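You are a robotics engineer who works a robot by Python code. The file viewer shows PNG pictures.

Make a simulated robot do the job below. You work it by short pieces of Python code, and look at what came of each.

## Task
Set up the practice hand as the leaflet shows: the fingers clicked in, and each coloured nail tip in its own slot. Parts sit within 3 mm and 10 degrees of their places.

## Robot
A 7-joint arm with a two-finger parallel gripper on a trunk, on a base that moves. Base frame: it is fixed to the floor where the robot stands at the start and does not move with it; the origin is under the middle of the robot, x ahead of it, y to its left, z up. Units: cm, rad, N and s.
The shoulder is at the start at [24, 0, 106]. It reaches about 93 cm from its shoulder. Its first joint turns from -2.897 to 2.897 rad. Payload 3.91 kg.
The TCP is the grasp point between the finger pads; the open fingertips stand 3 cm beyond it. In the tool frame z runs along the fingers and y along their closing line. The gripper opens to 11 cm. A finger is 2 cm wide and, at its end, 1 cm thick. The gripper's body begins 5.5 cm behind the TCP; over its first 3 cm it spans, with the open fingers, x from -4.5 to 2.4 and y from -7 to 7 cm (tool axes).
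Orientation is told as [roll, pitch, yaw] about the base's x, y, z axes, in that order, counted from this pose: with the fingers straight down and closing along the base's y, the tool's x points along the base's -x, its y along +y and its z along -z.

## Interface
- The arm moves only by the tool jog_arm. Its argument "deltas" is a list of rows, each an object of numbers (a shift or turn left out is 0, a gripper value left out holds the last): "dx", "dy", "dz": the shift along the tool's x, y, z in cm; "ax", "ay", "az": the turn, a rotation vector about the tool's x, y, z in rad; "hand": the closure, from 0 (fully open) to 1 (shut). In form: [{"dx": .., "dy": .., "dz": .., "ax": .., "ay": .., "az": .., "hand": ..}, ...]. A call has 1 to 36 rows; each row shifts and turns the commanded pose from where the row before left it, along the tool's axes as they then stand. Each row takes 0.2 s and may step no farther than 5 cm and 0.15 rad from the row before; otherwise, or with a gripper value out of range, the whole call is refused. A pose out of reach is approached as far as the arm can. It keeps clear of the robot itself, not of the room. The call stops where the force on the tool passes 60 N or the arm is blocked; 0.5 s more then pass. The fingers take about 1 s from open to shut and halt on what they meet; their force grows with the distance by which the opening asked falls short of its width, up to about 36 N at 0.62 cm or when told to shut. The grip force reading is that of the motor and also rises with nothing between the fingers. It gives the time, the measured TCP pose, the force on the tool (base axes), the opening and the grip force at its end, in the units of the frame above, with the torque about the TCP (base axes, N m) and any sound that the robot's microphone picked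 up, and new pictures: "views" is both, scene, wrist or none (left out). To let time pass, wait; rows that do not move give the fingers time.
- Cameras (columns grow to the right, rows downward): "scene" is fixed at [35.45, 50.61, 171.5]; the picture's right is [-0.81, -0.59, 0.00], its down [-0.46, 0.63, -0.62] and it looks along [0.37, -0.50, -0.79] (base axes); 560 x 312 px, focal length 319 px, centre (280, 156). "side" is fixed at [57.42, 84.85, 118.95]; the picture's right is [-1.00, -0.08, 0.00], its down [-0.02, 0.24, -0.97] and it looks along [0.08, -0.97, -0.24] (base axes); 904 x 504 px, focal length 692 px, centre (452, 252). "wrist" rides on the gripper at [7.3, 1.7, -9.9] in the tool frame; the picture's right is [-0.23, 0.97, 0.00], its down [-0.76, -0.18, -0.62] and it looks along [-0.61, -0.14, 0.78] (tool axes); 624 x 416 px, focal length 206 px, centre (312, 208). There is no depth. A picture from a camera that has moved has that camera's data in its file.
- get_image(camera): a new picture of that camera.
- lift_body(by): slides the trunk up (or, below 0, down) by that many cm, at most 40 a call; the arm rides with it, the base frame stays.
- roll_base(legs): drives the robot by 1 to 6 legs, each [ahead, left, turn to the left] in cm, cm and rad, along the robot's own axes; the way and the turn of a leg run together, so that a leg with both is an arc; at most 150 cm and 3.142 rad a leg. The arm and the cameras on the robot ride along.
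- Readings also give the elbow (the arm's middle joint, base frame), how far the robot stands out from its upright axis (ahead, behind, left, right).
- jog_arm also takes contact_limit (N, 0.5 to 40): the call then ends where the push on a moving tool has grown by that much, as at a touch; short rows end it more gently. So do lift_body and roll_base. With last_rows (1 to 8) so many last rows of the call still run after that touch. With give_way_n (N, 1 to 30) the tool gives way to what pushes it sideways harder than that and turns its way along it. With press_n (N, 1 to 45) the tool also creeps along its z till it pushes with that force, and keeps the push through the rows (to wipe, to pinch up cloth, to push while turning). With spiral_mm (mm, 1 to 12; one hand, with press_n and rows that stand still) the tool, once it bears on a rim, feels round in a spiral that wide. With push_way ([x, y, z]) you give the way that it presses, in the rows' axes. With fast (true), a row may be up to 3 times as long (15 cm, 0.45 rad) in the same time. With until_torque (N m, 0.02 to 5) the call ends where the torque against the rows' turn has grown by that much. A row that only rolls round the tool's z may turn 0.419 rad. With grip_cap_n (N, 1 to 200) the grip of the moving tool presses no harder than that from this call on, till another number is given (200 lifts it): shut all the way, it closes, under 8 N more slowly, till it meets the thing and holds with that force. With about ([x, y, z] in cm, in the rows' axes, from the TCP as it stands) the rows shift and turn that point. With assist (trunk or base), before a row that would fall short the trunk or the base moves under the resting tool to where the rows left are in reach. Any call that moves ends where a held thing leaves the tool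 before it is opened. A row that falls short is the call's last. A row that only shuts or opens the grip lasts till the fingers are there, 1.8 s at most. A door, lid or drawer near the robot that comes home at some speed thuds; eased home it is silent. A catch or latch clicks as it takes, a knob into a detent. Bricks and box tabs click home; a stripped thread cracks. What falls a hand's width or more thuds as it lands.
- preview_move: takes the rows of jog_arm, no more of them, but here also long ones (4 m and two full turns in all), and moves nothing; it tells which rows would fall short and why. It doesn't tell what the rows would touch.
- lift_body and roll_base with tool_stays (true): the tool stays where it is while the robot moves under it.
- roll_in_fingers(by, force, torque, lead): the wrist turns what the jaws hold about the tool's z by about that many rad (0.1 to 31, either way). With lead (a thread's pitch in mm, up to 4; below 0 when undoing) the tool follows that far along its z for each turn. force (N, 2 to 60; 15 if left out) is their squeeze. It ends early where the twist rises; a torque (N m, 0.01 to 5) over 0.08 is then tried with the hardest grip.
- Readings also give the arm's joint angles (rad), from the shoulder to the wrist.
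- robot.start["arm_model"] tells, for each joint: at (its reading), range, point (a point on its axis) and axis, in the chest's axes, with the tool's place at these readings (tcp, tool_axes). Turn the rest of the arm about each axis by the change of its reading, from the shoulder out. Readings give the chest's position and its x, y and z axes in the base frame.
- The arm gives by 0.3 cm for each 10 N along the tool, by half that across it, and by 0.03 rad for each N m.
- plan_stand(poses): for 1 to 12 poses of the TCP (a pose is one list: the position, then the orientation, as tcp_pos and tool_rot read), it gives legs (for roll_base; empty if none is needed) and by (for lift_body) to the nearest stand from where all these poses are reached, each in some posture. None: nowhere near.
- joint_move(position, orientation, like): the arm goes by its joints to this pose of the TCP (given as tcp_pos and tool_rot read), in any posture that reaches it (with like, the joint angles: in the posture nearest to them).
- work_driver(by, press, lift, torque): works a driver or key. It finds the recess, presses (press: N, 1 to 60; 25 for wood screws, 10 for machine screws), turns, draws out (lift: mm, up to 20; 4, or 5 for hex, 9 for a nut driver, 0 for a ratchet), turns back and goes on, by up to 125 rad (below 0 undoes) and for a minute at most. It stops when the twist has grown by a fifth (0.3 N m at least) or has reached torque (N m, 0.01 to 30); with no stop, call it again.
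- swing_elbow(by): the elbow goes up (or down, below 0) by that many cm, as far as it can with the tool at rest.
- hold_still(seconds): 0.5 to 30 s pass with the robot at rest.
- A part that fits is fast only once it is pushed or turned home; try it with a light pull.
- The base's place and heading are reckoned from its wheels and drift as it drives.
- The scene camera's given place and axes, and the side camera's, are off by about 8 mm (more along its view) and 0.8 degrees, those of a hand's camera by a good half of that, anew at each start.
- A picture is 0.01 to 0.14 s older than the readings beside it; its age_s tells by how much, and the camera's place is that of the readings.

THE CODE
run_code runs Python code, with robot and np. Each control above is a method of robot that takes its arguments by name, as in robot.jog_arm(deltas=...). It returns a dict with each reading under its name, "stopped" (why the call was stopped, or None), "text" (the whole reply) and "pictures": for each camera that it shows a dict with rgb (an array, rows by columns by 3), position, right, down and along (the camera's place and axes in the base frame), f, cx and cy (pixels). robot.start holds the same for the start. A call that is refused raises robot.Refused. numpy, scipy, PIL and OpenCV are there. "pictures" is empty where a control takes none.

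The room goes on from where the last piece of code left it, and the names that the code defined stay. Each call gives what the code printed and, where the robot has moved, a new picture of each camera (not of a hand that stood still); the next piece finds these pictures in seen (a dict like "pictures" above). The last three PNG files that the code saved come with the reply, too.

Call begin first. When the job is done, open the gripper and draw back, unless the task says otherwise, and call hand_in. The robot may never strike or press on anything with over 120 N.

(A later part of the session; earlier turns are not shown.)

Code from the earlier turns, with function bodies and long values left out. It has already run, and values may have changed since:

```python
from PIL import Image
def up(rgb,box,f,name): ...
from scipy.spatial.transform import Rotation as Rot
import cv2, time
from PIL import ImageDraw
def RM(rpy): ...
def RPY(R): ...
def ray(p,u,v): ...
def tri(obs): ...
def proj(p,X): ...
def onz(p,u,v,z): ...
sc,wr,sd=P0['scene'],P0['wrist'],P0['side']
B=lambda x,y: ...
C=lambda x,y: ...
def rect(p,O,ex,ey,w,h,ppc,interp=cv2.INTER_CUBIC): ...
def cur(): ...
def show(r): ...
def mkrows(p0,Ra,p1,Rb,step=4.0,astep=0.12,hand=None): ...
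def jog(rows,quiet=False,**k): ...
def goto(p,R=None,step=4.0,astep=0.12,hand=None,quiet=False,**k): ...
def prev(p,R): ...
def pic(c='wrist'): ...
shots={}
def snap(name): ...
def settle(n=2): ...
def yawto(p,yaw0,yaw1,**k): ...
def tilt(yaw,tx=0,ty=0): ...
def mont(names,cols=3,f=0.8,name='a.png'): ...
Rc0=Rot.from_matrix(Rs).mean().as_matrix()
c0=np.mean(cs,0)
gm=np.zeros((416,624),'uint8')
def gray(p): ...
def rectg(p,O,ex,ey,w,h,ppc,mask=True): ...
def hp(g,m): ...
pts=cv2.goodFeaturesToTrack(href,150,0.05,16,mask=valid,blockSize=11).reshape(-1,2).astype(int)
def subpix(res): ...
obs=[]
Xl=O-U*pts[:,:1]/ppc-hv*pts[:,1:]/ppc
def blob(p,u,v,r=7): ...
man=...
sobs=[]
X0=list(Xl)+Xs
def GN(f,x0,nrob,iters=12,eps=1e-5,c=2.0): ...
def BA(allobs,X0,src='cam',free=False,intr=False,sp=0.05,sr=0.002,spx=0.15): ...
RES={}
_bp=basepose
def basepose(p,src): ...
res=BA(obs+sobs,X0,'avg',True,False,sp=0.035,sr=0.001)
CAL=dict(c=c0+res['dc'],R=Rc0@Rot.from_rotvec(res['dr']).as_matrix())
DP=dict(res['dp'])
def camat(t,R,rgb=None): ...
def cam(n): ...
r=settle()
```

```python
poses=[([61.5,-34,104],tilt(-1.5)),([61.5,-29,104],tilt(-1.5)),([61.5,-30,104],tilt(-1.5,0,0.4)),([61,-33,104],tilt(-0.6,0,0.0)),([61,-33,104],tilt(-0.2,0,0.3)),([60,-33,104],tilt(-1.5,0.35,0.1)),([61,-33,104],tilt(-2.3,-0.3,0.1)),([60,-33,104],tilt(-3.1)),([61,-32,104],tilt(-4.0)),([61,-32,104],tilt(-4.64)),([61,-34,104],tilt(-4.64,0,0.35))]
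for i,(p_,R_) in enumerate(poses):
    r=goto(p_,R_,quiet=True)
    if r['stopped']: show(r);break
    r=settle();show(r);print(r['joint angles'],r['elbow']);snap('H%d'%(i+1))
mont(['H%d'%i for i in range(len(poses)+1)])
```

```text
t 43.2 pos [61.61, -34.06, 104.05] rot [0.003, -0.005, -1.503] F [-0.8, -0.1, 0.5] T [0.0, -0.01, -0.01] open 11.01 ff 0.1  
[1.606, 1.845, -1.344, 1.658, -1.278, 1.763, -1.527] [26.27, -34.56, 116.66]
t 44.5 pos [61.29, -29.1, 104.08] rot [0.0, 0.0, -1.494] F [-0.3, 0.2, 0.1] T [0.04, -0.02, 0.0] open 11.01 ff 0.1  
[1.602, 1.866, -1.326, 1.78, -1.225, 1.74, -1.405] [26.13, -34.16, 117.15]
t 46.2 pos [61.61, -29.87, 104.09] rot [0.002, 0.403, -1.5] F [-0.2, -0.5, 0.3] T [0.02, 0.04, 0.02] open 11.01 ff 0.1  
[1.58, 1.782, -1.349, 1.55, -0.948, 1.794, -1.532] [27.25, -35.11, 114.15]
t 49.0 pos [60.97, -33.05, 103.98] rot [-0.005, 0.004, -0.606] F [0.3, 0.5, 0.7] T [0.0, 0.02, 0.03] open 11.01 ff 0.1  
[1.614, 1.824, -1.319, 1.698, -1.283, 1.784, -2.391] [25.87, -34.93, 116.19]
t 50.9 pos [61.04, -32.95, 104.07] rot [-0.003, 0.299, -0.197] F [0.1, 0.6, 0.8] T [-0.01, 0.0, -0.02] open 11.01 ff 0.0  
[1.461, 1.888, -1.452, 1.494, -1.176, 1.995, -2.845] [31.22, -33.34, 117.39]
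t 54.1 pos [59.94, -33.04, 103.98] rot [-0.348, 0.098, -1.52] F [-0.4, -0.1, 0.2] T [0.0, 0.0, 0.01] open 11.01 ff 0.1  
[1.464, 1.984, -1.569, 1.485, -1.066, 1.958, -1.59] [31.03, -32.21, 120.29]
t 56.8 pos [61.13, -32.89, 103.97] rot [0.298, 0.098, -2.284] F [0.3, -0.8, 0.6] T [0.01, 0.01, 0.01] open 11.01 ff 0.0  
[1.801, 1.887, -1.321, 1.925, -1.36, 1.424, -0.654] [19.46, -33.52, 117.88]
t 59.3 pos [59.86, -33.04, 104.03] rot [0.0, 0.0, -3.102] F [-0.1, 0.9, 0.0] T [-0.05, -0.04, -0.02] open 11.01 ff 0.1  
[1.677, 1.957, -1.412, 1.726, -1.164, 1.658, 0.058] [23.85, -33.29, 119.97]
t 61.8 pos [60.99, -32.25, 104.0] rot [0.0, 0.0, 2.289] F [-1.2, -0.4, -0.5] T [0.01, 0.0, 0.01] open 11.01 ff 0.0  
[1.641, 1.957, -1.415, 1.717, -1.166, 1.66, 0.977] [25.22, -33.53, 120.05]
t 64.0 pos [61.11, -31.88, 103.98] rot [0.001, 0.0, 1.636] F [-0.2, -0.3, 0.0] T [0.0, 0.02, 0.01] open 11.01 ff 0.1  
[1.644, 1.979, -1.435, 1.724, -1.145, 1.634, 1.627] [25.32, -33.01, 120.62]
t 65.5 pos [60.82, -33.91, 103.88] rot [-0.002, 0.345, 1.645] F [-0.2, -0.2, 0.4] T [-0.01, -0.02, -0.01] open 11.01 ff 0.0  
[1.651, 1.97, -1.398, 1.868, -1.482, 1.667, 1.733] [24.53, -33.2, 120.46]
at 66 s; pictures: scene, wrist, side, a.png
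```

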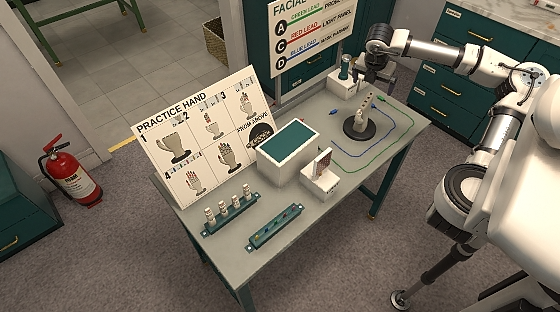

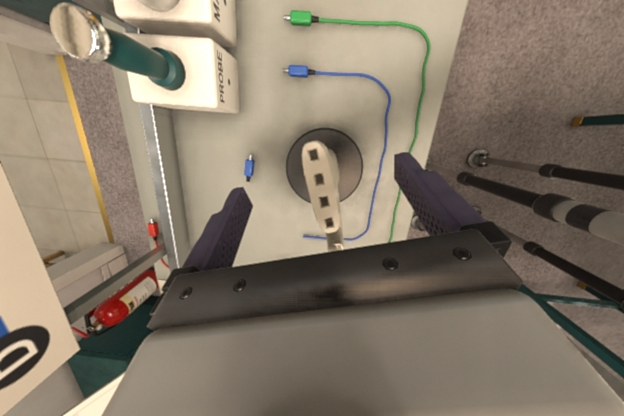

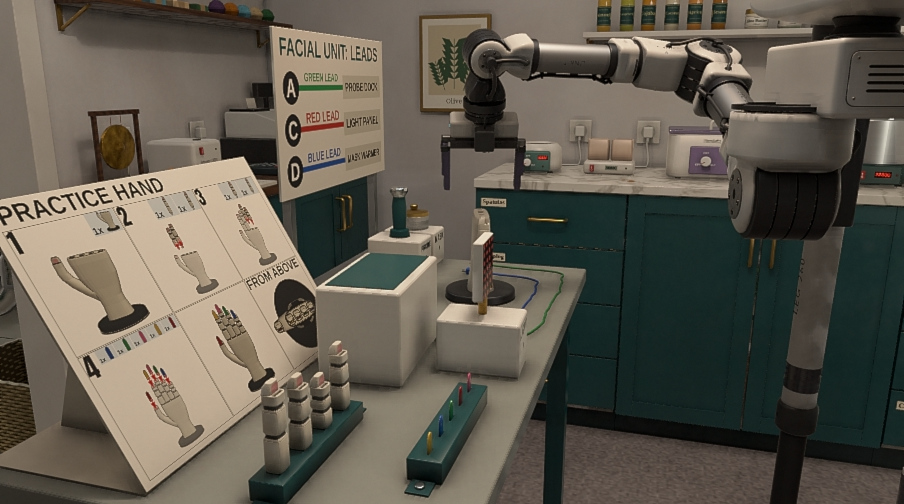

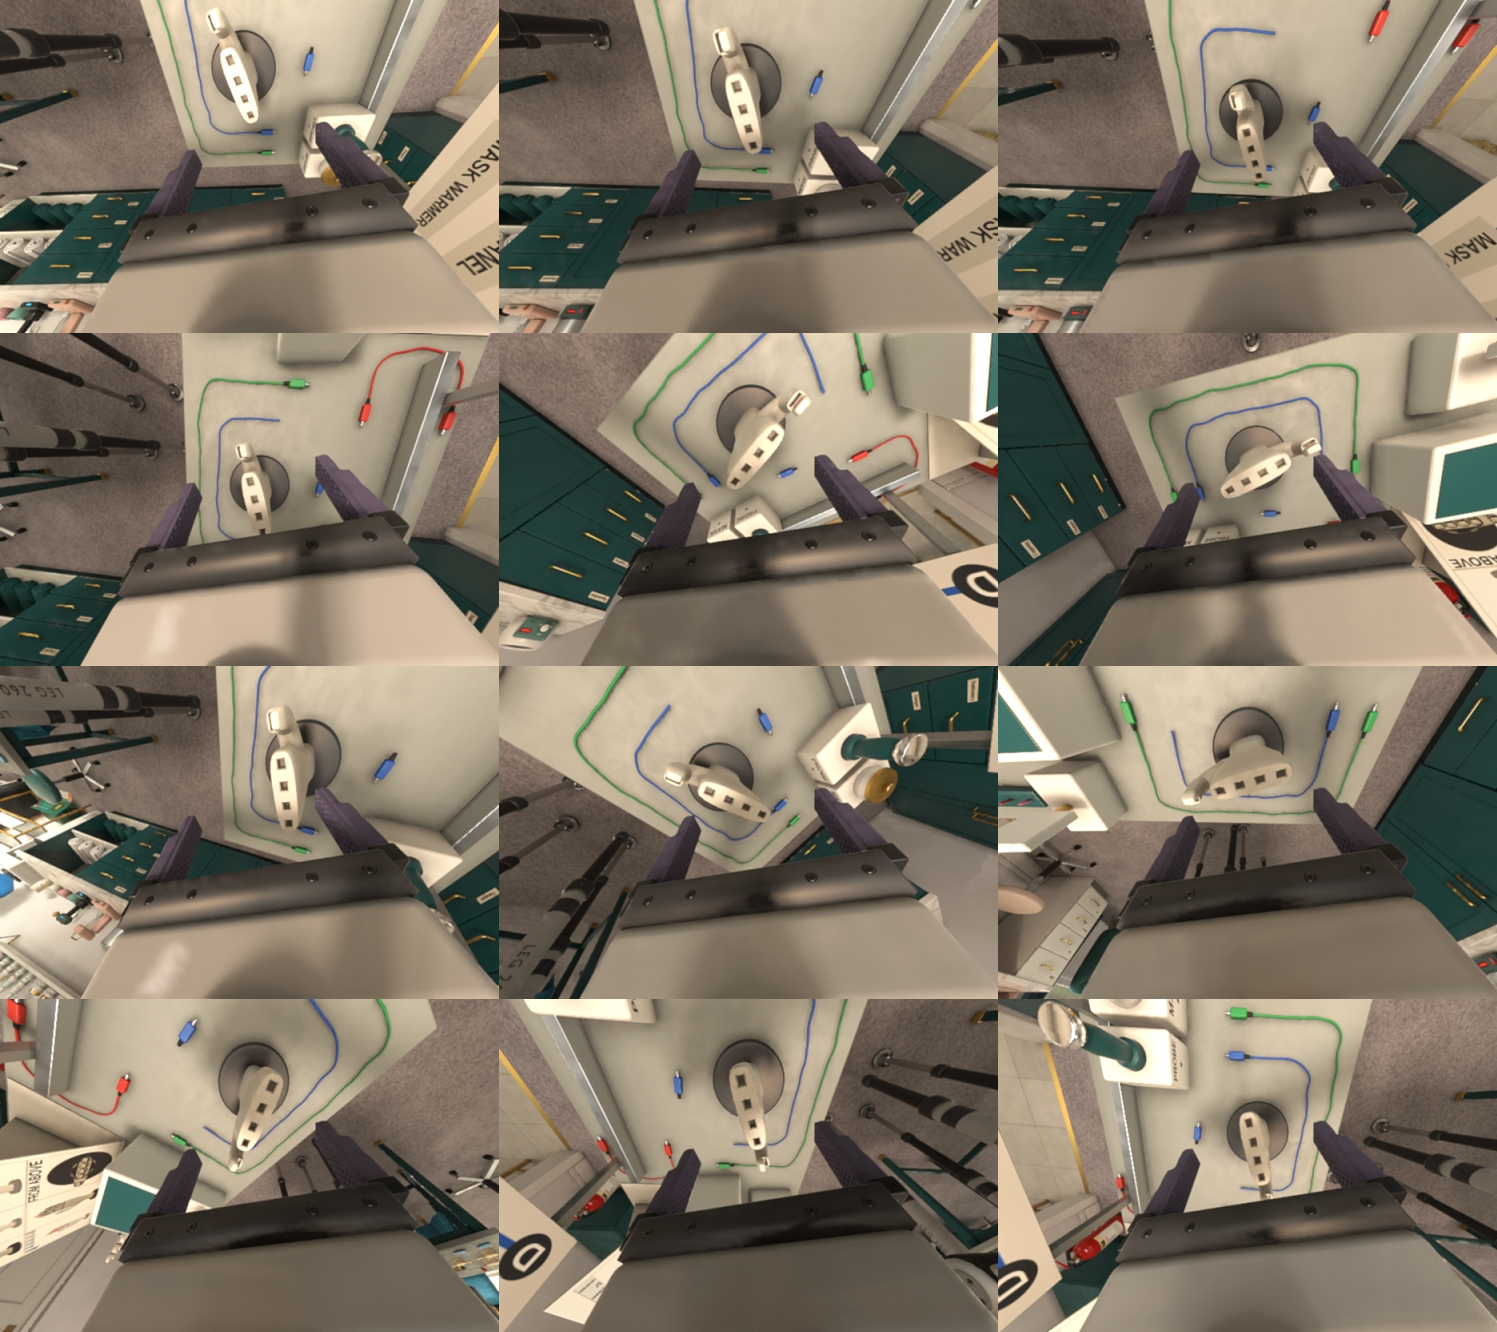

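```python
a=tri([(cam('H0'),180+430/4,299/4),(cam('H8'),(1218-998)/.8,(793-666)/.8),(cam('H11'),329,223),(cam('H4'),(774-499)/.8,(437-333)/.8)]);print(a)
b=tri([(cam('H0'),180+534/4,575/4),(cam('H8'),(1281-998)/.8,(773-666)/.8),(cam('H11'),314,155),(cam('H4'),(737-499)/.8,(481-333)/.8)]);print(b)
zt=(a[0][2]+b[0][2])/2;hc=(a[0]+b[0])/2;hu=a[0]-b[0];hu[2]=0;print(np.linalg.norm(hu)/3);hu/=np.linalg.norm(hu);hw=np.array([hu[1],-hu[0],0]);print(hc,hu,np.arctan2(hu[1],hu[0]))
def grid(ims,cols,name):
    ims=list(ims)
    while len(ims)%cols: ims.append(ims[0]*0)
    Image.fromarray(np.vstack([np.hstack(ims[i:i+cols]) for i in range(0,len(ims),cols)])).save(name)
ims=[]
for i in range(12):
    im=rect(cam('H%d'%i),hc+hu*8.5+hw*2,-hu,-hw,14,4,50).copy()
    for k in range(4):
        x=int((8.5-(1.5-k)*np.linalg.norm(a[0]-b[0])/3)*50);cv2.drawMarker(im,(x,100),(255,0,0),cv2.MARKER_CROSS,12)
    ims.append(im)
grid(ims,2,'a.png')
```

```text
(array([ 60.727, -29.665,  97.024]), [0.04, 0.2, 0.21, 0.07])
(array([ 61.39 , -36.615,  96.592]), [0.03, 0.01, 0.13, 0.14])
2.3271803022789688
[ 61.058 -33.14   96.808] [-0.095  0.995  0.   ] 1.6659551674669293
at 66 s; pictures: a.png
```

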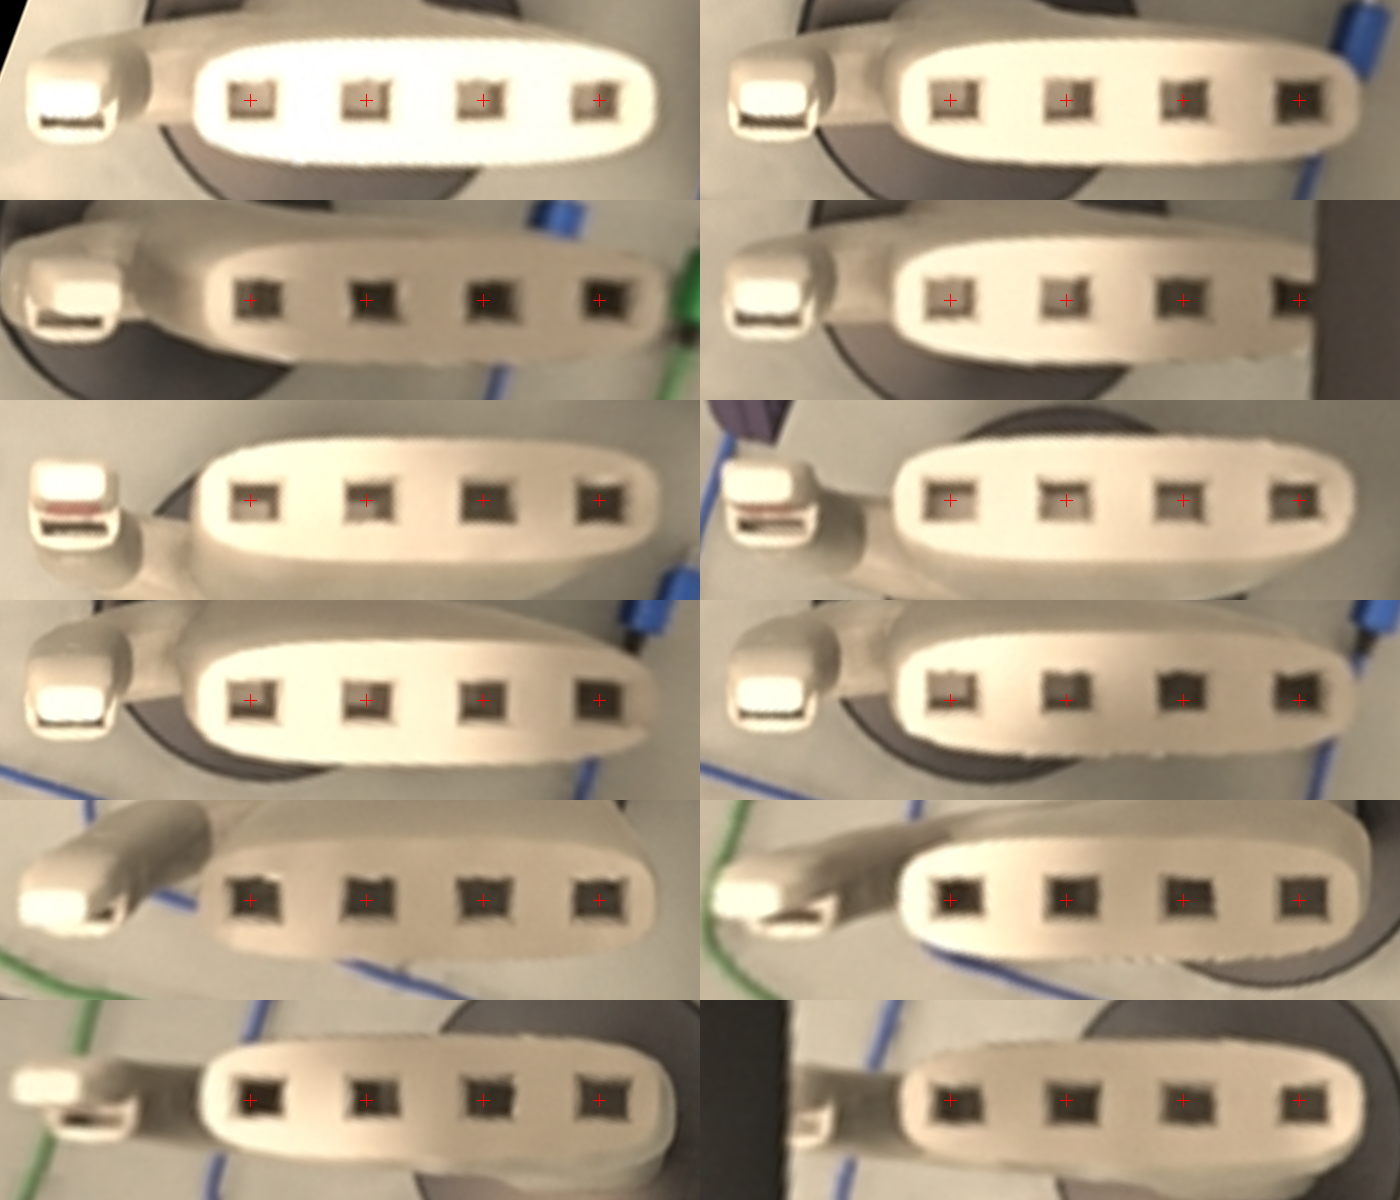

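```python
def hole(c,Xc,eu,ew,hw_=0.9,ppc=50):
    g,m=rectg(c,Xc+eu*hw_+ew*hw_,-eu,-ew,2*hw_,2*hw_,ppc)
    if not m.all(): return None
    ring=np.ones_like(m);ring[8:-8,8:-8]=False
    ys,xs=np.mgrid[:g.shape[0],:g.shape[1]]
    A=np.stack([xs[ring],ys[ring],np.ones(ring.sum())],1);co=np.linalg.lstsq(A,g[ring],rcond=None)[0];bg=co[0]*xs+co[1]*ys+co[2]
    d=1-g/bg
    # edges by steepest slope of mean profiles
    def edges(pr):
        gr=np.gradient(cv2.GaussianBlur(pr[None].astype('float32'),(0,0),1.5)[0]);n=len(gr);i=np.argmax(gr[:n//2-8]);j=n//2+8+np.argmin(gr[n//2+8:])
        def cen(i,sg):
            lo,hi=max(0,i-6),min(n,i+7);w=np.clip(sg*gr[lo:hi]-0.4*sg*gr[i],0,None);return (w*np.arange(lo,hi)).sum()/w.sum()
        return cen(i,1),cen(j,-1)
    n=g.shape[0]//2
    x0,x1=edges(d[n-12:n+12].mean(0));y0,y1=edges(d[:,n-15:n+15].mean(1))
    return Xc+eu*hw_+ew*hw_-eu*(x0+x1)/2/ppc-ew*(y0+y1)/2/ppc,(x1-x0)/ppc,(y1-y0)/ppc
SK=[hc+hu*(1.5-k)*2.32-hu*0.04 for k in range(4)]
hobs=[];sz=[]
for i in range(12):
    c=cam('H%d'%i)
    for k in range(4):
        q=hole(c,SK[k],hu,hw)
        if q: hobs.append(('H%d'%i,len(X0)+k,*proj(c,q[0])));sz.append(q[1:])
print(np.median(sz,0),np.std(sz,0))
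res=BA(obs+sobs+hobs,X0+SK,'avg',True,False,sp=0.035,sr=0.001)
CAL=dict(c=c0+res['dc'],R=Rc0@Rot.from_rotvec(res['dr']).as_matrix());DP=dict(res['dp'])
SK=np.array([res['X'][len(X0)+k] for k in range(4)]);print(SK,np.linalg.norm(np.diff(SK,axis=0),axis=1))
print(np.abs(res['e'][-len(hobs):]).mean(0));
for n in DP: print(n,DP[n][:3],DP[n][3:]*1000)
```

```text
[0.959 0.755] [0.041 0.024]
avg True False med 0.054 rms 0.069 dc [ 0.773 -0.366 -0.43 ] [0.017 0.015 0.037] dr [-2.864  6.677  5.921] [0.496 0.747 0.793] k [ 0. -0.  0.  0.] dp rms [0.04  0.032 0.025] [0.384 0.417 0.464]
[[ 60.753 -29.743  96.819]
 [ 60.964 -32.03   96.844]
 [ 61.178 -34.338  96.839]
 [ 61.388 -36.621  96.859]] [2.298 2.318 2.293]
[0.083 0.085]
H0 [ 0.037 -0.042  0.03 ] [-0.374 -0.431  0.2  ]
H1 [ 0.018  0.021 -0.006] [-0.117  0.161 -0.324]
H10 [-0.044  0.027  0.021] [-0.248 -0.167 -0.307]
H11 [ 0.075  0.019 -0.017] [0.356 0.034 0.312]
H2 [ 0.008  0.086 -0.067] [-0.119  0.758  0.23 ]
H3 [-0.004 -0.024  0.   ] [-0.03  -0.136  0.154]
H4 [ 0.028  0.035 -0.011] [-0.249 -0.025 -0.217]
H5 [-0.015 -0.069  0.023] [ 0.397 -0.004  0.261]
H6 [-0.002 -0.003 -0.021] [ 0.036  0.135 -0.022]
H7 [-0.086 -0.048  0.024] [ 0.266 -0.432 -0.27 ]
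H8 [ 0.02  -0.025  0.025] [-0.09   0.133 -0.078]
H9 [-0.034  0.022 -0.001] [-0.139 -0.121  0.411]
L1 [ 0.017 -0.012  0.051] [-0.006 -0.283  0.315]
L2 [-0.008 -0.006 -0.01 ] [-0.233 -0.112  0.598]
L3 [-0.104 -0.02   0.001] [0.731 0.812 0.571]
R0 [ 0.03  -0.044  0.037] [ 0.869 -1.034 -0.751]
R1 [-0.016  0.029  0.01 ] [-0.178  0.184 -0.733]
R10 [0.003 0.025 0.012] [-0.278  0.248  0.252]
R11 [-0.028  0.014 -0.038] [0.016 0.192 0.771]
R2 [-0.029 -0.038 -0.029] [-0.837  0.313  0.295]
R3 [ 0.06  -0.02   0.025] [ 0.363 -0.68  -1.077]
R4 [ 0.045  0.01  -0.019] [-0.087 -0.056 -0.858]
R5 [-0.007  0.015  0.008] [ 0.238 -0.114 -0.083]
R6 [ 0.054  0.026 -0.031] [ 0.127  0.942 -0.482]
R7 [-0.004 -0.003  0.011] [-0.062 -0.079  0.124]
R8 [ 0.024  0.006 -0.015] [ 0.486 -0.403  0.388]
R9 [-0.037  0.015 -0.012] [-0.837  0.167  0.321]
at 66 s; pictures: none, as the robot has not moved
```

```python
HC=SK.mean(0);hu=SK[0]-SK[3];hu[2]=0;hu/=np.linalg.norm(hu);hw=np.array([hu[1],-hu[0],0]);YH=np.arctan2(hu[1],hu[0])-np.pi;print(HC,hu,hw,YH)
SK=np.array([HC+hu*(1.5-k)*2.3 for k in range(4)])
goto([61,-32,109],tilt(-4.64),quiet=True);yawto([62,-25,110],-4.64,-1.8)
goto([72,10,110],tilt(-1.8),quiet=True);goto([70,20,104],quiet=True)
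ims=[]
tc=camat(np.zeros(3),np.eye(3))
def overlay_tips(p,op,box=(260,130,380,250),f=6):
    im=Image.fromarray(np.asarray(p['rgb']).astype('uint8')).crop(box).resize(((box[2]-box[0])*f,(box[3]-box[1])*f),Image.LANCZOS);d=ImageDraw.Draw(im)
    for sg in(-1,1):
        y=sg*op/2
        for x,yy,z in [(1,y,3),(-1,y,3),(1,y+sg,3),(1,y,0),(-1,y,0),(1,y,-2)]:
            u,v=(proj(tc,[x,yy,z])-box[:2])*f;d.ellipse([u-2,v-2,u+2,v+2],fill='red')
    return np.array(im)
for hnd in(0.6,0.8,0.93,1.0):
    jog([{'hand':hnd}],grip_cap_n=200);r=settle();p=snap('G%g'%hnd);ims.append(overlay_tips(p,r['opening']));print(r['opening'])
grid(ims,2,'a.png')
```

```text
[ 61.071 -33.183  96.84 ] [-0.092  0.996  0.   ] [0.996 0.092 0.   ] -1.478716208543491
t 76.8 pos [69.93, 19.96, 103.93] rot [-0.003, 0.001, -1.795] F [0.7, 0.3, 0.4] T [-0.01, 0.0, -0.01] open 4.45 ff 0.2  
4.45
t 78.1 pos [69.93, 19.96, 103.93] rot [-0.004, 0.001, -1.795] F [0.6, 0.5, 0.3] T [0.0, -0.03, 0.01] open 2.24 ff 0.0  
2.24
t 79.4 pos [69.94, 19.96, 103.93] rot [-0.004, 0.001, -1.795] F [0.2, -0.3, 0.2] T [0.0, 0.05, 0.01] open 0.68 ff 0.1  
0.68
t 80.7 pos [69.94, 19.96, 103.93] rot [-0.004, 0.001, -1.795] F [0.0, 0.4, 0.9] T [0.0, -0.01, 0.0] open 0.0 ff 28.1  
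0.0
at 81 s; pictures: scene, wrist, side, a.png
```

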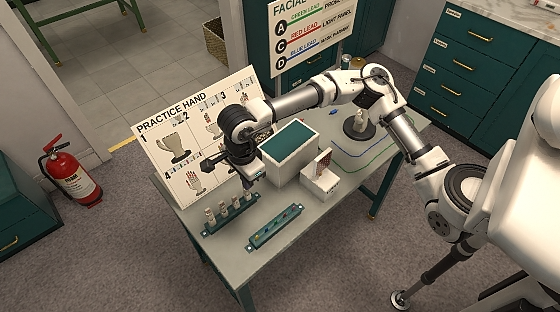

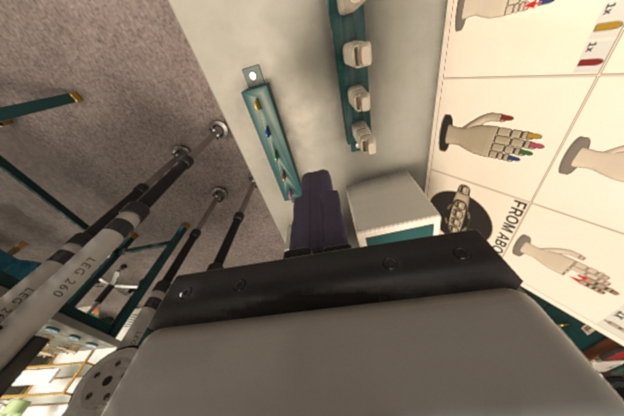

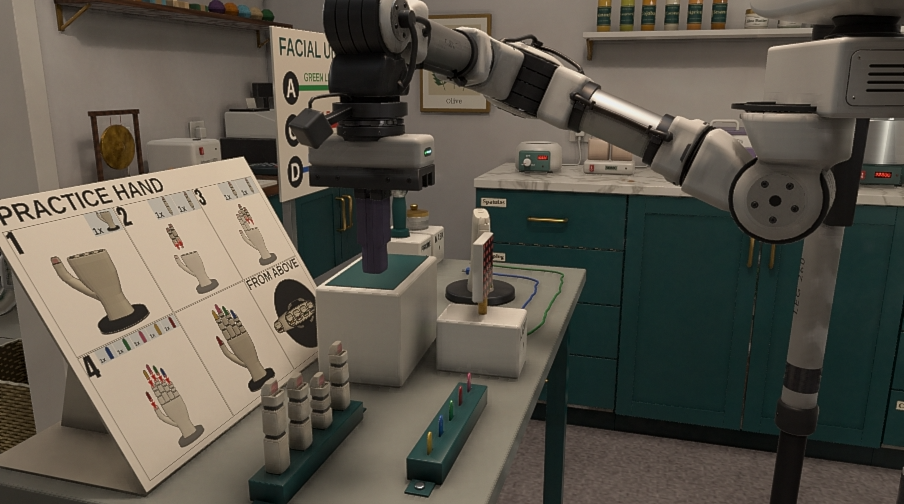

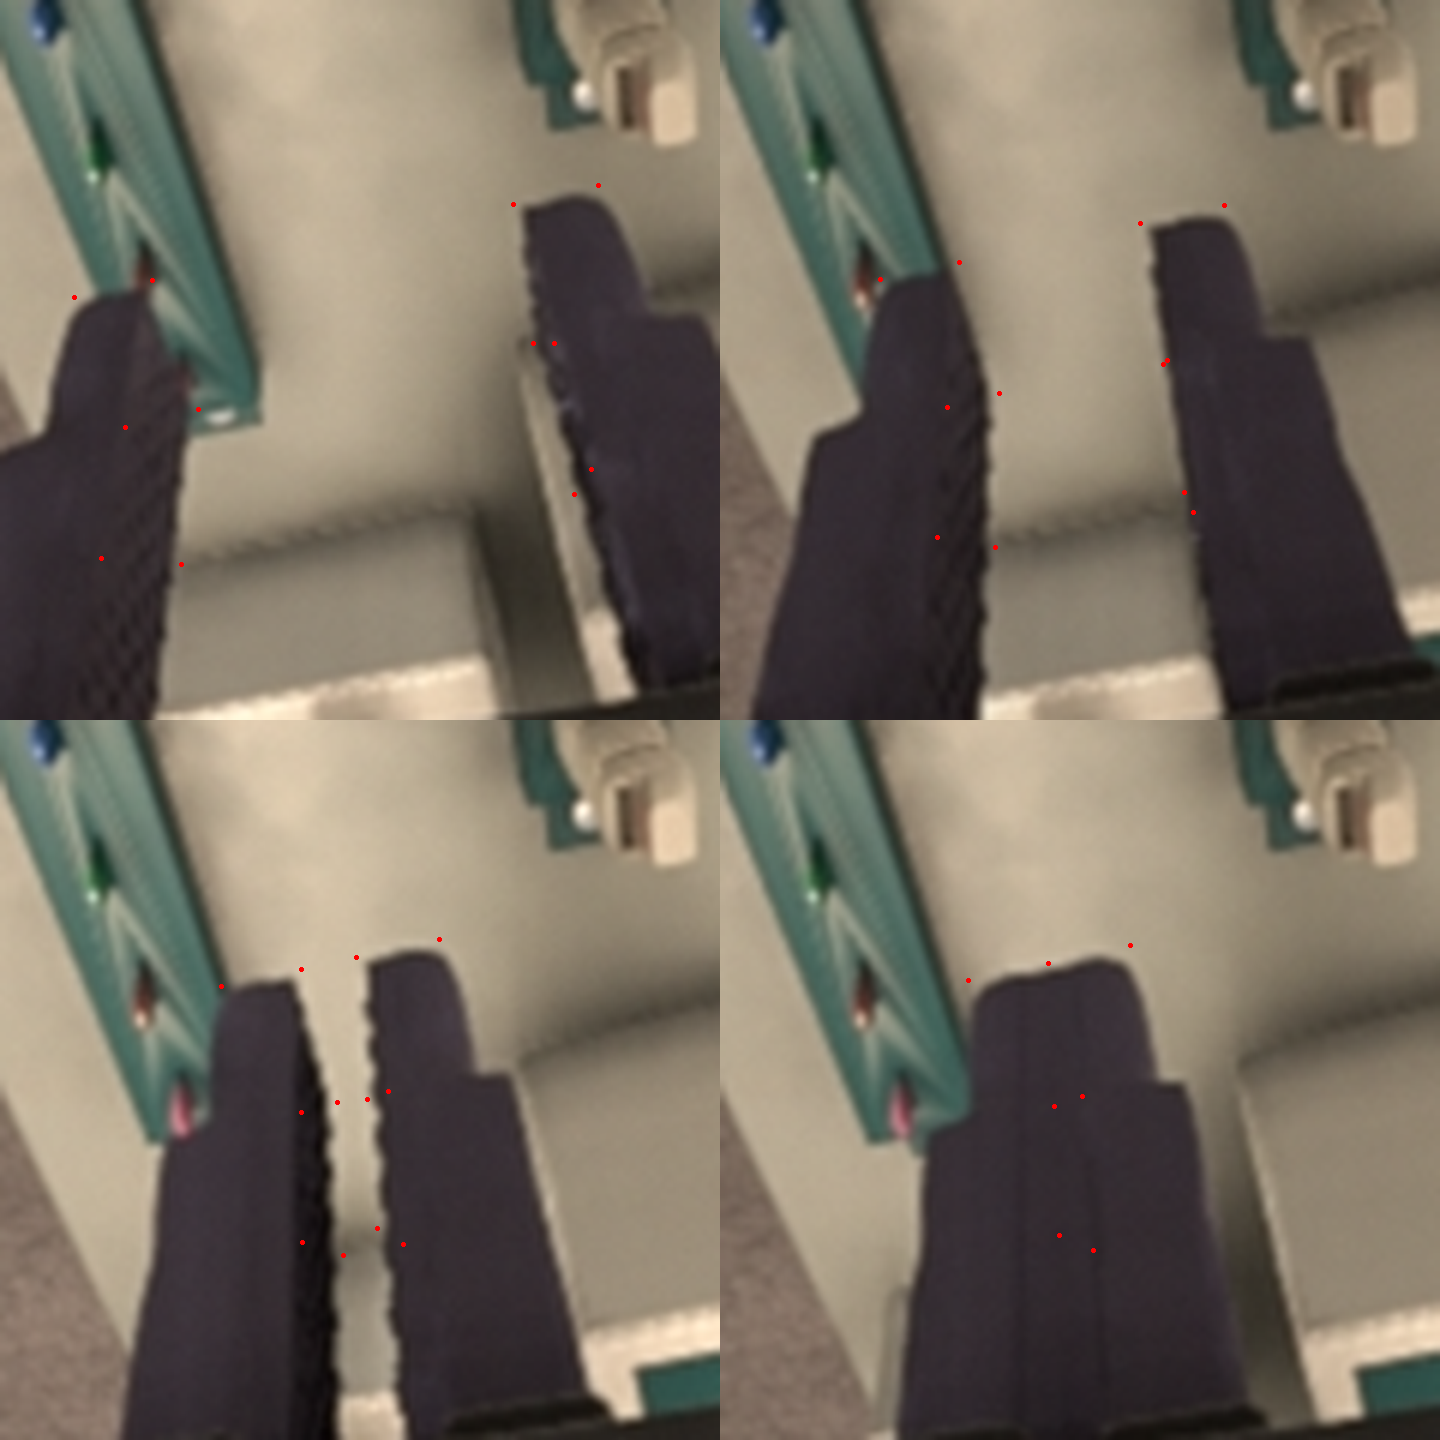

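```python
jog([{'hand':0.0}],quiet=True)
poses=[([78,22,99],tilt(-1.8)),([76.5,16,99],tilt(-1.8)),([75,12,100],tilt(-1.8)),([80,21,99],tilt(-0.23)),([72,22,98],tilt(-0.23,0,-0.25)),([68,22,95],tilt(-0.23,0,-0.6))]
for i,(p_,R_) in enumerate(poses):
    r=goto(p_,R_,quiet=True)
    if r['stopped']: show(r);break
    r=settle();show(r);snap('F%d'%i)
mont(['F%d'%i for i in range(len(poses))],2,1.0)
```

```text
t 84.3 pos [78.06, 21.95, 99.0] rot [0.002, -0.001, -1.801] F [0.1, 0.5, -0.1] T [0.01, 0.01, 0.0] open 10.97 ff 0.1  
t 85.6 pos [76.42, 15.99, 99.03] rot [0.0, -0.002, -1.799] F [-0.4, -0.6, 0.8] T [-0.04, 0.03, 0.01] open 10.97 ff 0.1  
t 87.0 pos [75.01, 11.83, 100.0] rot [-0.005, 0.003, -1.799] F [0.1, -0.1, 0.6] T [0.02, 0.0, 0.0] open 10.97 ff 0.0  
t 90.7 pos [80.08, 21.06, 99.03] rot [-0.005, -0.002, -0.234] F [0.9, -0.3, 0.8] T [-0.01, 0.0, 0.02] open 10.97 ff 0.1  
t 92.2 pos [72.06, 22.11, 97.88] rot [0.002, -0.255, -0.234] F [-0.3, -0.6, 0.0] T [0.0, 0.01, -0.02] open 10.97 ff 0.0  
t 93.7 pos [67.9, 21.86, 95.02] rot [0.006, -0.599, -0.226] F [0.0, 0.4, 0.2] T [0.01, -0.01, 0.01] open 10.97 ff 0.0
at 94 s; pictures: scene, wrist, side, a.png
```

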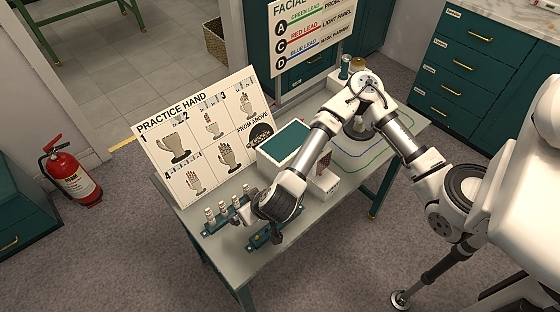

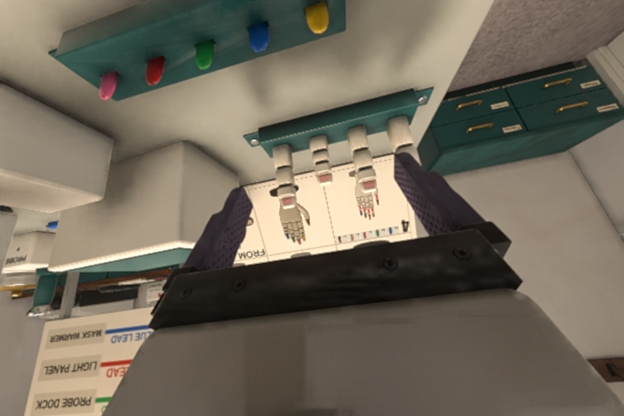

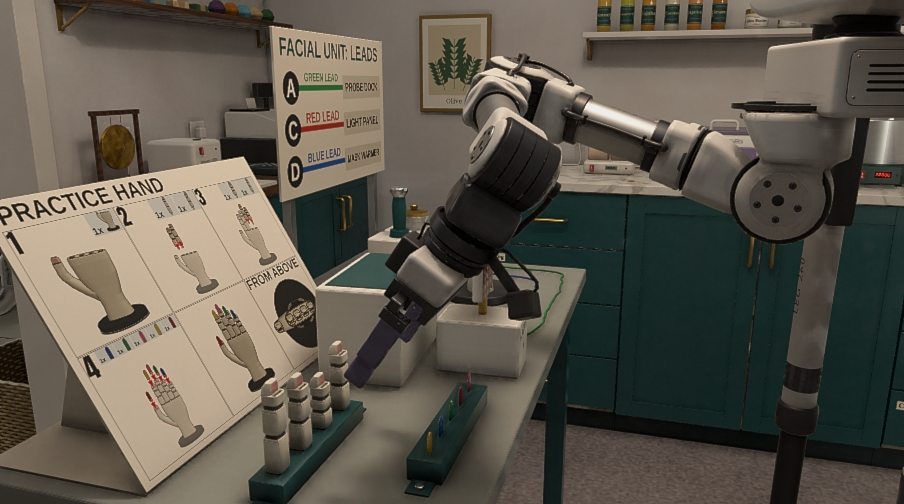

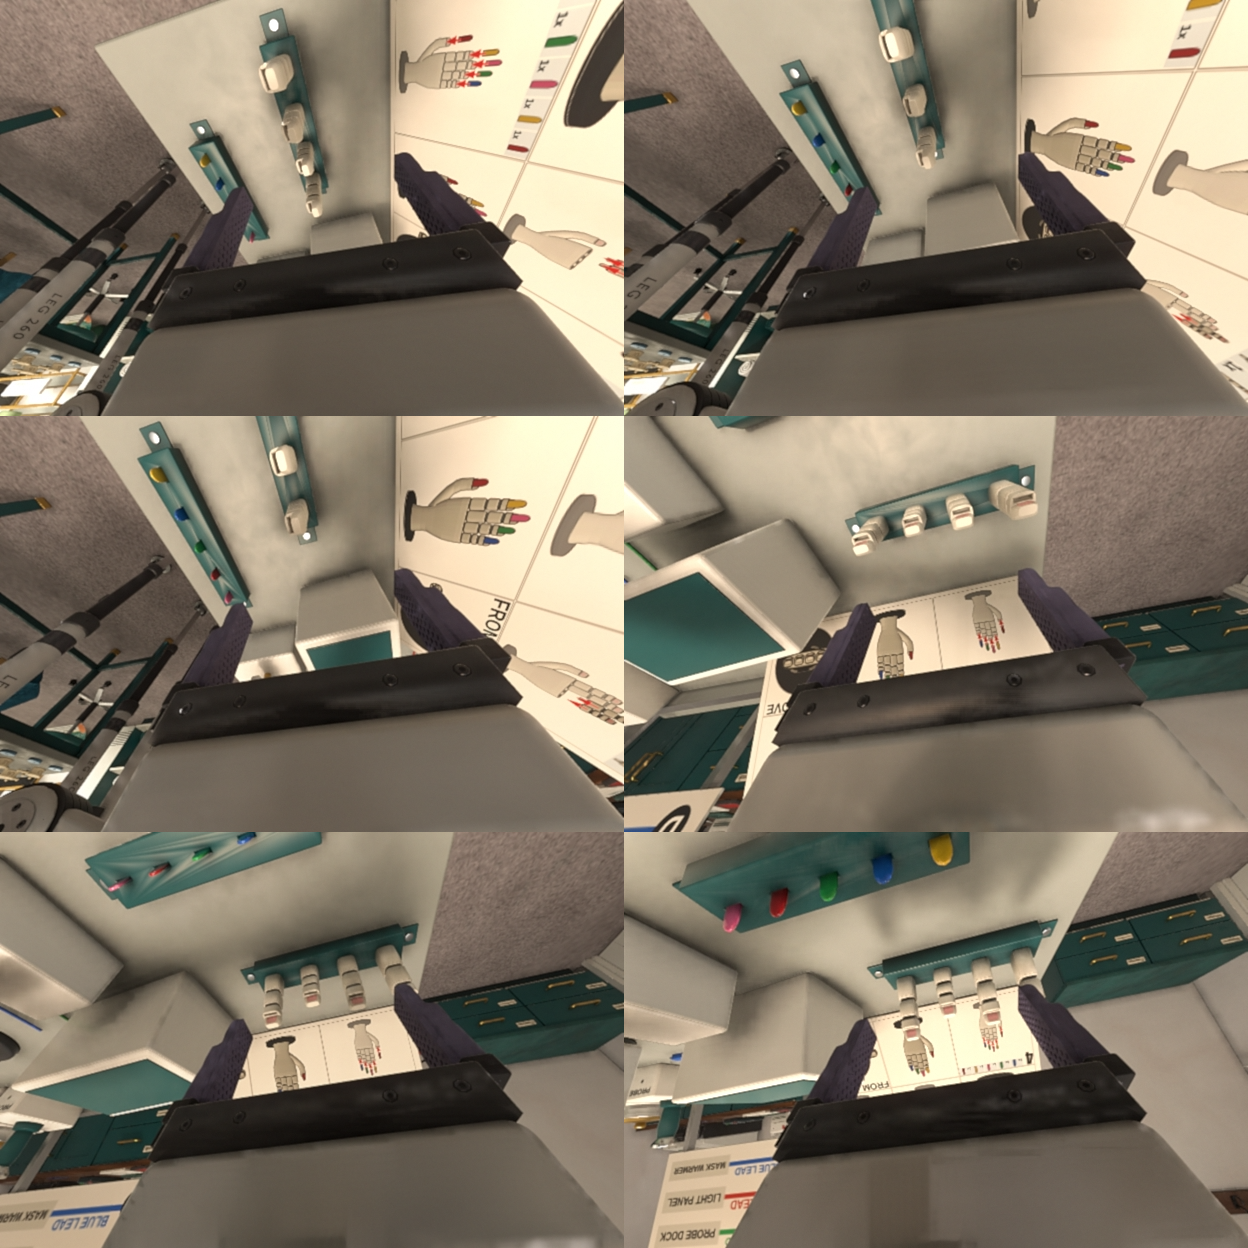

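```python
poses=[([61,23,96],tilt(-0.23,0,-0.2)),([68,19,96],tilt(-0.23,0,0)),([66,20,97],tilt(-1.0,0,0)),([63.5,19,95],tilt(-1.8)),([62.5,14,97],tilt(-1.8))]
goto([66,22,98],tilt(-0.23,0,-0.4),quiet=True)
for i,(p_,R_) in enumerate(poses):
    r=goto(p_,R_,quiet=True)
    if r['stopped']: show(r);break
    r=settle();show(r);snap('T%d'%i)
mont(['T%d'%i for i in range(len(poses))],2,1.0)
js=[j for j in res['X'] if j<len(pts)]
X3=np.array([res['X'][j] for j in js]);uv=proj(sd,Xl[js])
bb=blob(dict(rgb=np.pad(sd['rgb'][300:,200:],((0,0),(0,0),(0,0)))),220,186,5);print(bb)
X3=np.vstack([X3,res['X'][len(pts)+1]]);uv=np.vstack([uv,[419.6,485.7]])
Rs0=Rot.from_matrix(np.stack([sd['right'],sd['down'],sd['along']],1)).as_matrix()
def mkside(x,rgb=None):
    R=Rs0@Rot.from_rotvec(x[3:]).as_matrix();return dict(position=sd['position']+x[:3],right=R[:,0],down=R[:,1],along=R[:,2],f=692.4,cx=452.,cy=252.,rgb=rgb)
def f(x): return np.concatenate([((proj(mkside(x),X3)-uv)/0.3).ravel(),x[:3]/1.0,x[3:]/0.015])
xs_,r_,cov=GN(f,np.zeros(6),2*len(uv));print(xs_,np.sqrt(np.diag(cov)),np.median(np.abs(r_))*0.3,r_[-8:-6]*0.3)
SD=mkside(xs_,sd['rgb'])
print(proj(SD,SK))
```

```text
t 95.9 pos [60.99, 22.93, 96.05] rot [-0.004, -0.207, -0.231] F [0.0, -0.5, 0.1] T [0.03, 0.01, 0.01] open 10.97 ff 0.0  
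t 97.4 pos [67.96, 19.0, 96.02] rot [0.005, 0.0, -0.229] F [-0.3, 0.1, -1.1] T [-0.02, -0.03, 0.01] open 10.97 ff 0.0  
t 99.9 pos [66.09, 20.14, 97.0] rot [-0.004, -0.003, -0.998] F [0.0, 0.3, 0.4] T [-0.03, 0.0, 0.01] open 10.97 ff 0.0  
t 102.1 pos [63.53, 18.81, 94.84] rot [0.003, 0.008, -1.799] F [-0.2, -0.7, 0.7] T [0.02, 0.0, 0.03] open 10.97 ff 0.0  
t 103.5 pos [62.41, 14.03, 97.13] rot [-0.003, 0.0, -1.799] F [-1.0, 1.0, 0.3] T [0.01, 0.03, 0.0] open 10.97 ff 0.1  
(np.float64(220.5235792019347), np.float64(187.0166868198307))
[0.26  0.057 0.065 0.002 0.006 0.002] [0.071 0.032 0.061 0.001 0.001 0.001] 0.0649444169507376 [0.105 0.729]
[[482.591 217.716]
 [481.74  215.167]
 [480.921 212.713]
 [480.132 210.347]]
at 104 s; pictures: scene, wrist, side, a.png
```

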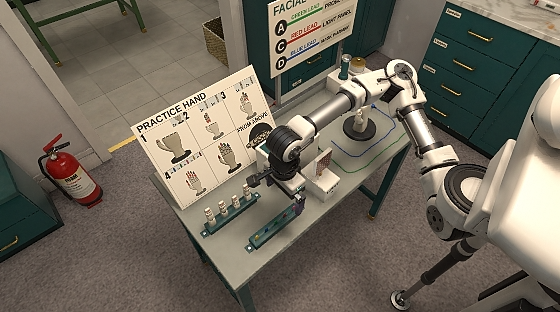

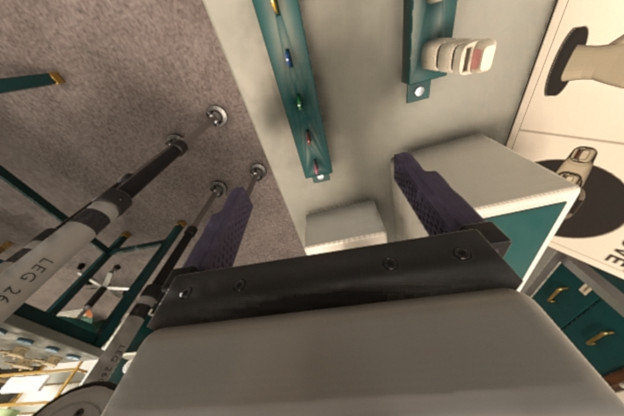

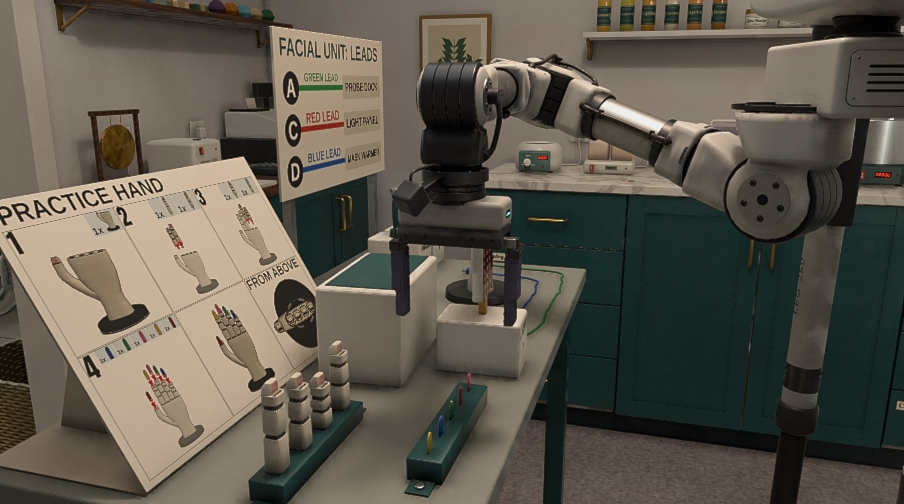

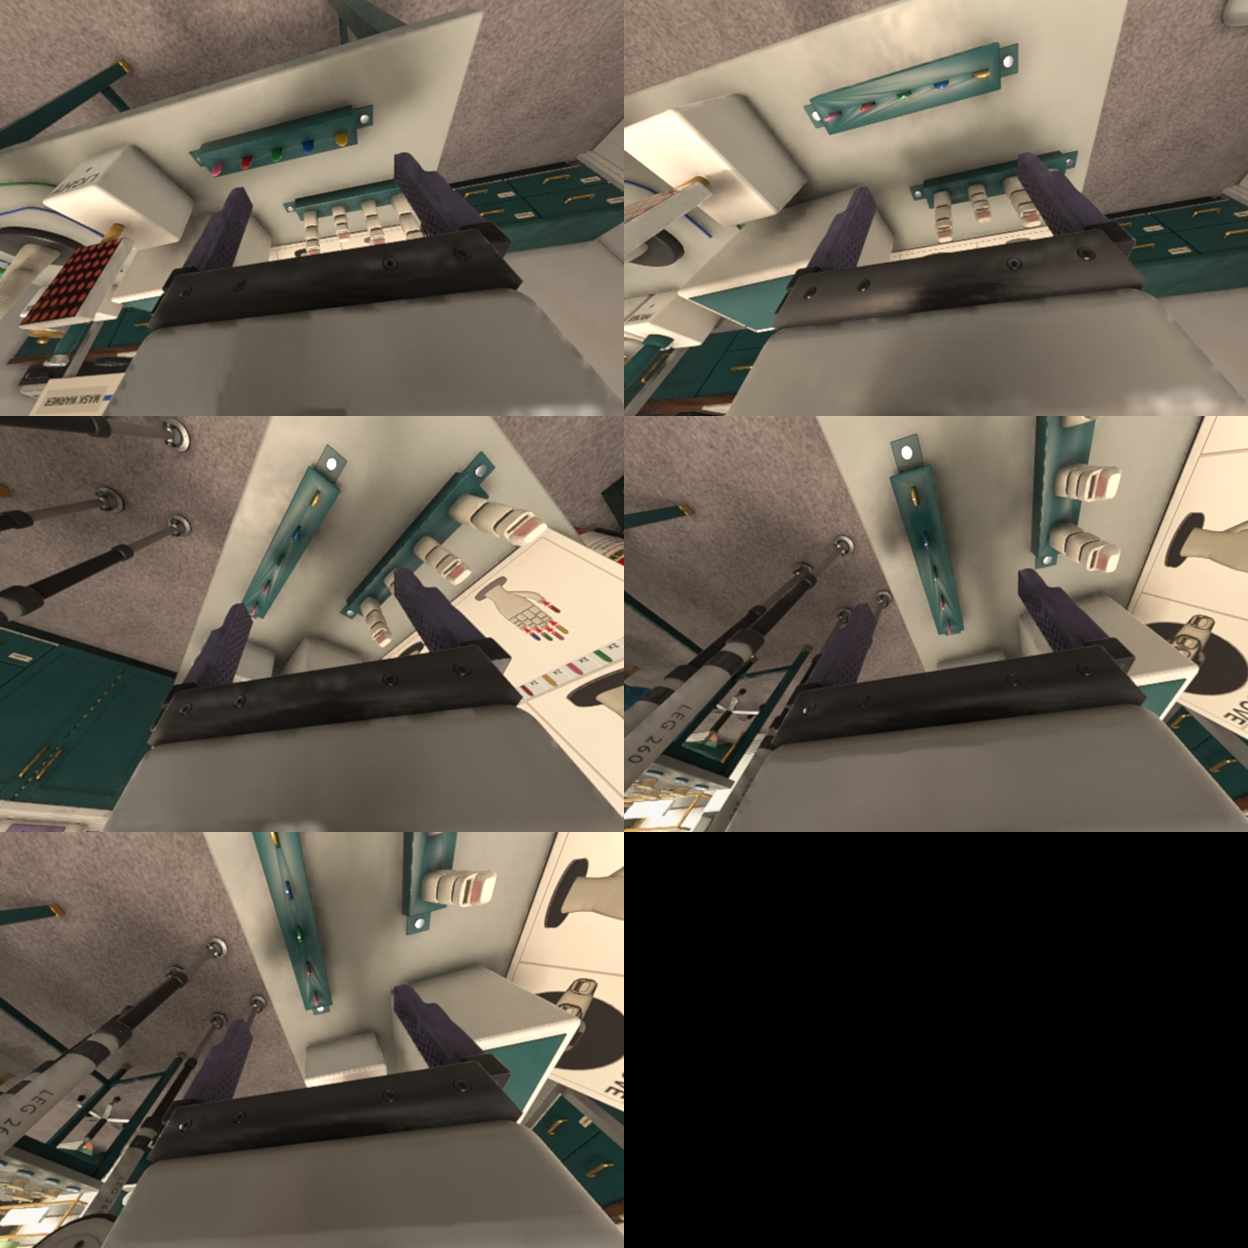

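```python
# refined leaflet plane
XL={j:res['X'][j] for j in js};A=np.array(list(XL.values()));cL=A.mean(0);nL=np.linalg.svd(A-cL)[2][2]
U=np.cross(nL,[0,0,1]);U/=np.linalg.norm(U);U*=np.sign(U[1]);V=np.array([U[1],-U[0],0]);hv=np.cross(nL,U);hv*=np.sign(hv[2]);print(U,np.arctan2(U[0],U[1]),hv)
fn=tri([(cam('F0'),*blob(shots['F0'],274,24)),(cam('F3'),*blob(shots['F3'],1027-624,481-416)),(cam('T2'),*blob(shots['T2'],481,470-416)),(cam('F4'),*blob(shots['F4'],409,937-832))]);print(fn)
SCR={len(pts)+i:res['X'][len(pts)+i] for i in range(3)};SCR[len(X0)+4]=fn[0]
XALL=X0+list(SK)+[fn[0]]
def leafobs(n):
    c=cam(n);out=[]
    for j,X in XL.items():
        d=X-c['position'];d/=np.linalg.norm(d)
        if abs(d@nL)<0.45 or d@c['along']<0.3: continue
        uv=proj(c,X)
        if not(10<uv[0]<614 and 10<uv[1]<400): continue
        g,m=rectg(c,X+U*2+hv*2,-U,-hv,49/12,49/12,12)
        if not m.all():continue
        t,mt=rectg(SD,X+U*2+hv*2,-U,-hv,49/12,49/12,12)
        q=subpix(cv2.matchTemplate(hp(g,m),hp(t,mt)[6:-6,6:-6],cv2.TM_CCOEFF_NORMED))
        if q and q[2]>0.85: out.append((n,j,*proj(c,X-U*(q[0]-6)/12-hv*(q[1]-6)/12)))
    return out
def screwobs(n):
    c=cam(n);out=[]
    for j,X in SCR.items():
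        if (X-c['position'])@c['along']<1: continue
        uv=proj(c,X)
        if not(10<uv[0]<614 and 10<uv[1]<400) or gm[int(uv[1]),int(uv[0])]: continue
        b=blob(c,*uv,r=9 if uv[1]<90 else 6)
        if b and np.hypot(*(b-uv))<2: out.append((n,j,*b))
    return out
nobs=[]
for n in shots:
    if n[0] in 'FT':
        a_,b_=leafobs(n),screwobs(n);nobs+=a_+b_;print(n,len(a_),len(b_),end='; ')
res=BA(obs+sobs+hobs+nobs,XALL,'avg',True,False,sp=0.035,sr=0.001)
CAL=dict(c=c0+res['dc'],R=Rc0@Rot.from_rotvec(res['dr']).as_matrix());DP=dict(res['dp'])
for j in SCR: SCR[j]=res['X'][j];print(SCR[j])
print(np.array([res['X'][len(X0)+k] for k in range(4)]))
ff,tn,tf,fn=[SCR[j] for j in SCR]
for a_,b_ in((fn,ff),(tn,tf)): print(np.arctan2(*(a_-b_)[:2]),np.linalg.norm(a_-b_),(a_+b_)/2)
FC=(fn+ff)/2;TC=(tn+tf)/2
ims=[]
for c in(cam('F5'),cam('F4'),cam('T2'),SD):
    Oo=FC-V*0.9+U*9;Oo[2]=94
    im=rect(c,Oo,-U,np.array([0,0,-1.]),18,12,40).copy()
    for z in range(83,94): cv2.line(im,(0,(94-z)*40),(20,(94-z)*40),(255,0,0));cv2.putText(im,str(z),(22,(94-z)*40+4),0,0.4,(255,0,0))
    ims.append(im)
grid(ims,2,'a.png')
```

```text
[ 0.219  0.976 -0.   ] 0.2206959543838879 [ 0.488 -0.11   0.866]
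(array([78.669, 32.228, 82.237]), [0.09, 0.06, 0.03, 0.05])
F0 13 2; F1 9 2; F2 13 2; F3 9 1; F4 7 2; F5 13 2; T0 0 2; T1 0 4; T2 11 3; T3 3 2; T4 1 2; avg True False med 0.067 rms 0.112 dc [ 0.777 -0.367 -0.415] [0.014 0.013 0.032] dr [-2.92   6.623  6.389] [0.428 0.611 0.652] k [ 0. -0.  0. -0.] dp rms [0.035 0.031 0.027] [0.391 0.526 0.491]
[74.222 12.732 82.464]
[64.826 27.851 82.394]
[60.382  7.976 82.551]
[78.635 32.22  82.236]
[[ 60.753 -29.741  96.795]
 [ 60.963 -32.03   96.821]
 [ 61.177 -34.34   96.815]
 [ 61.386 -36.624  96.836]]
0.2226963894047971 19.98272604245734 [76.428 22.476 82.35 ]
0.21997921612908464 20.365892781300676 [62.604 17.914 82.473]
at 104 s; pictures: a.png
```

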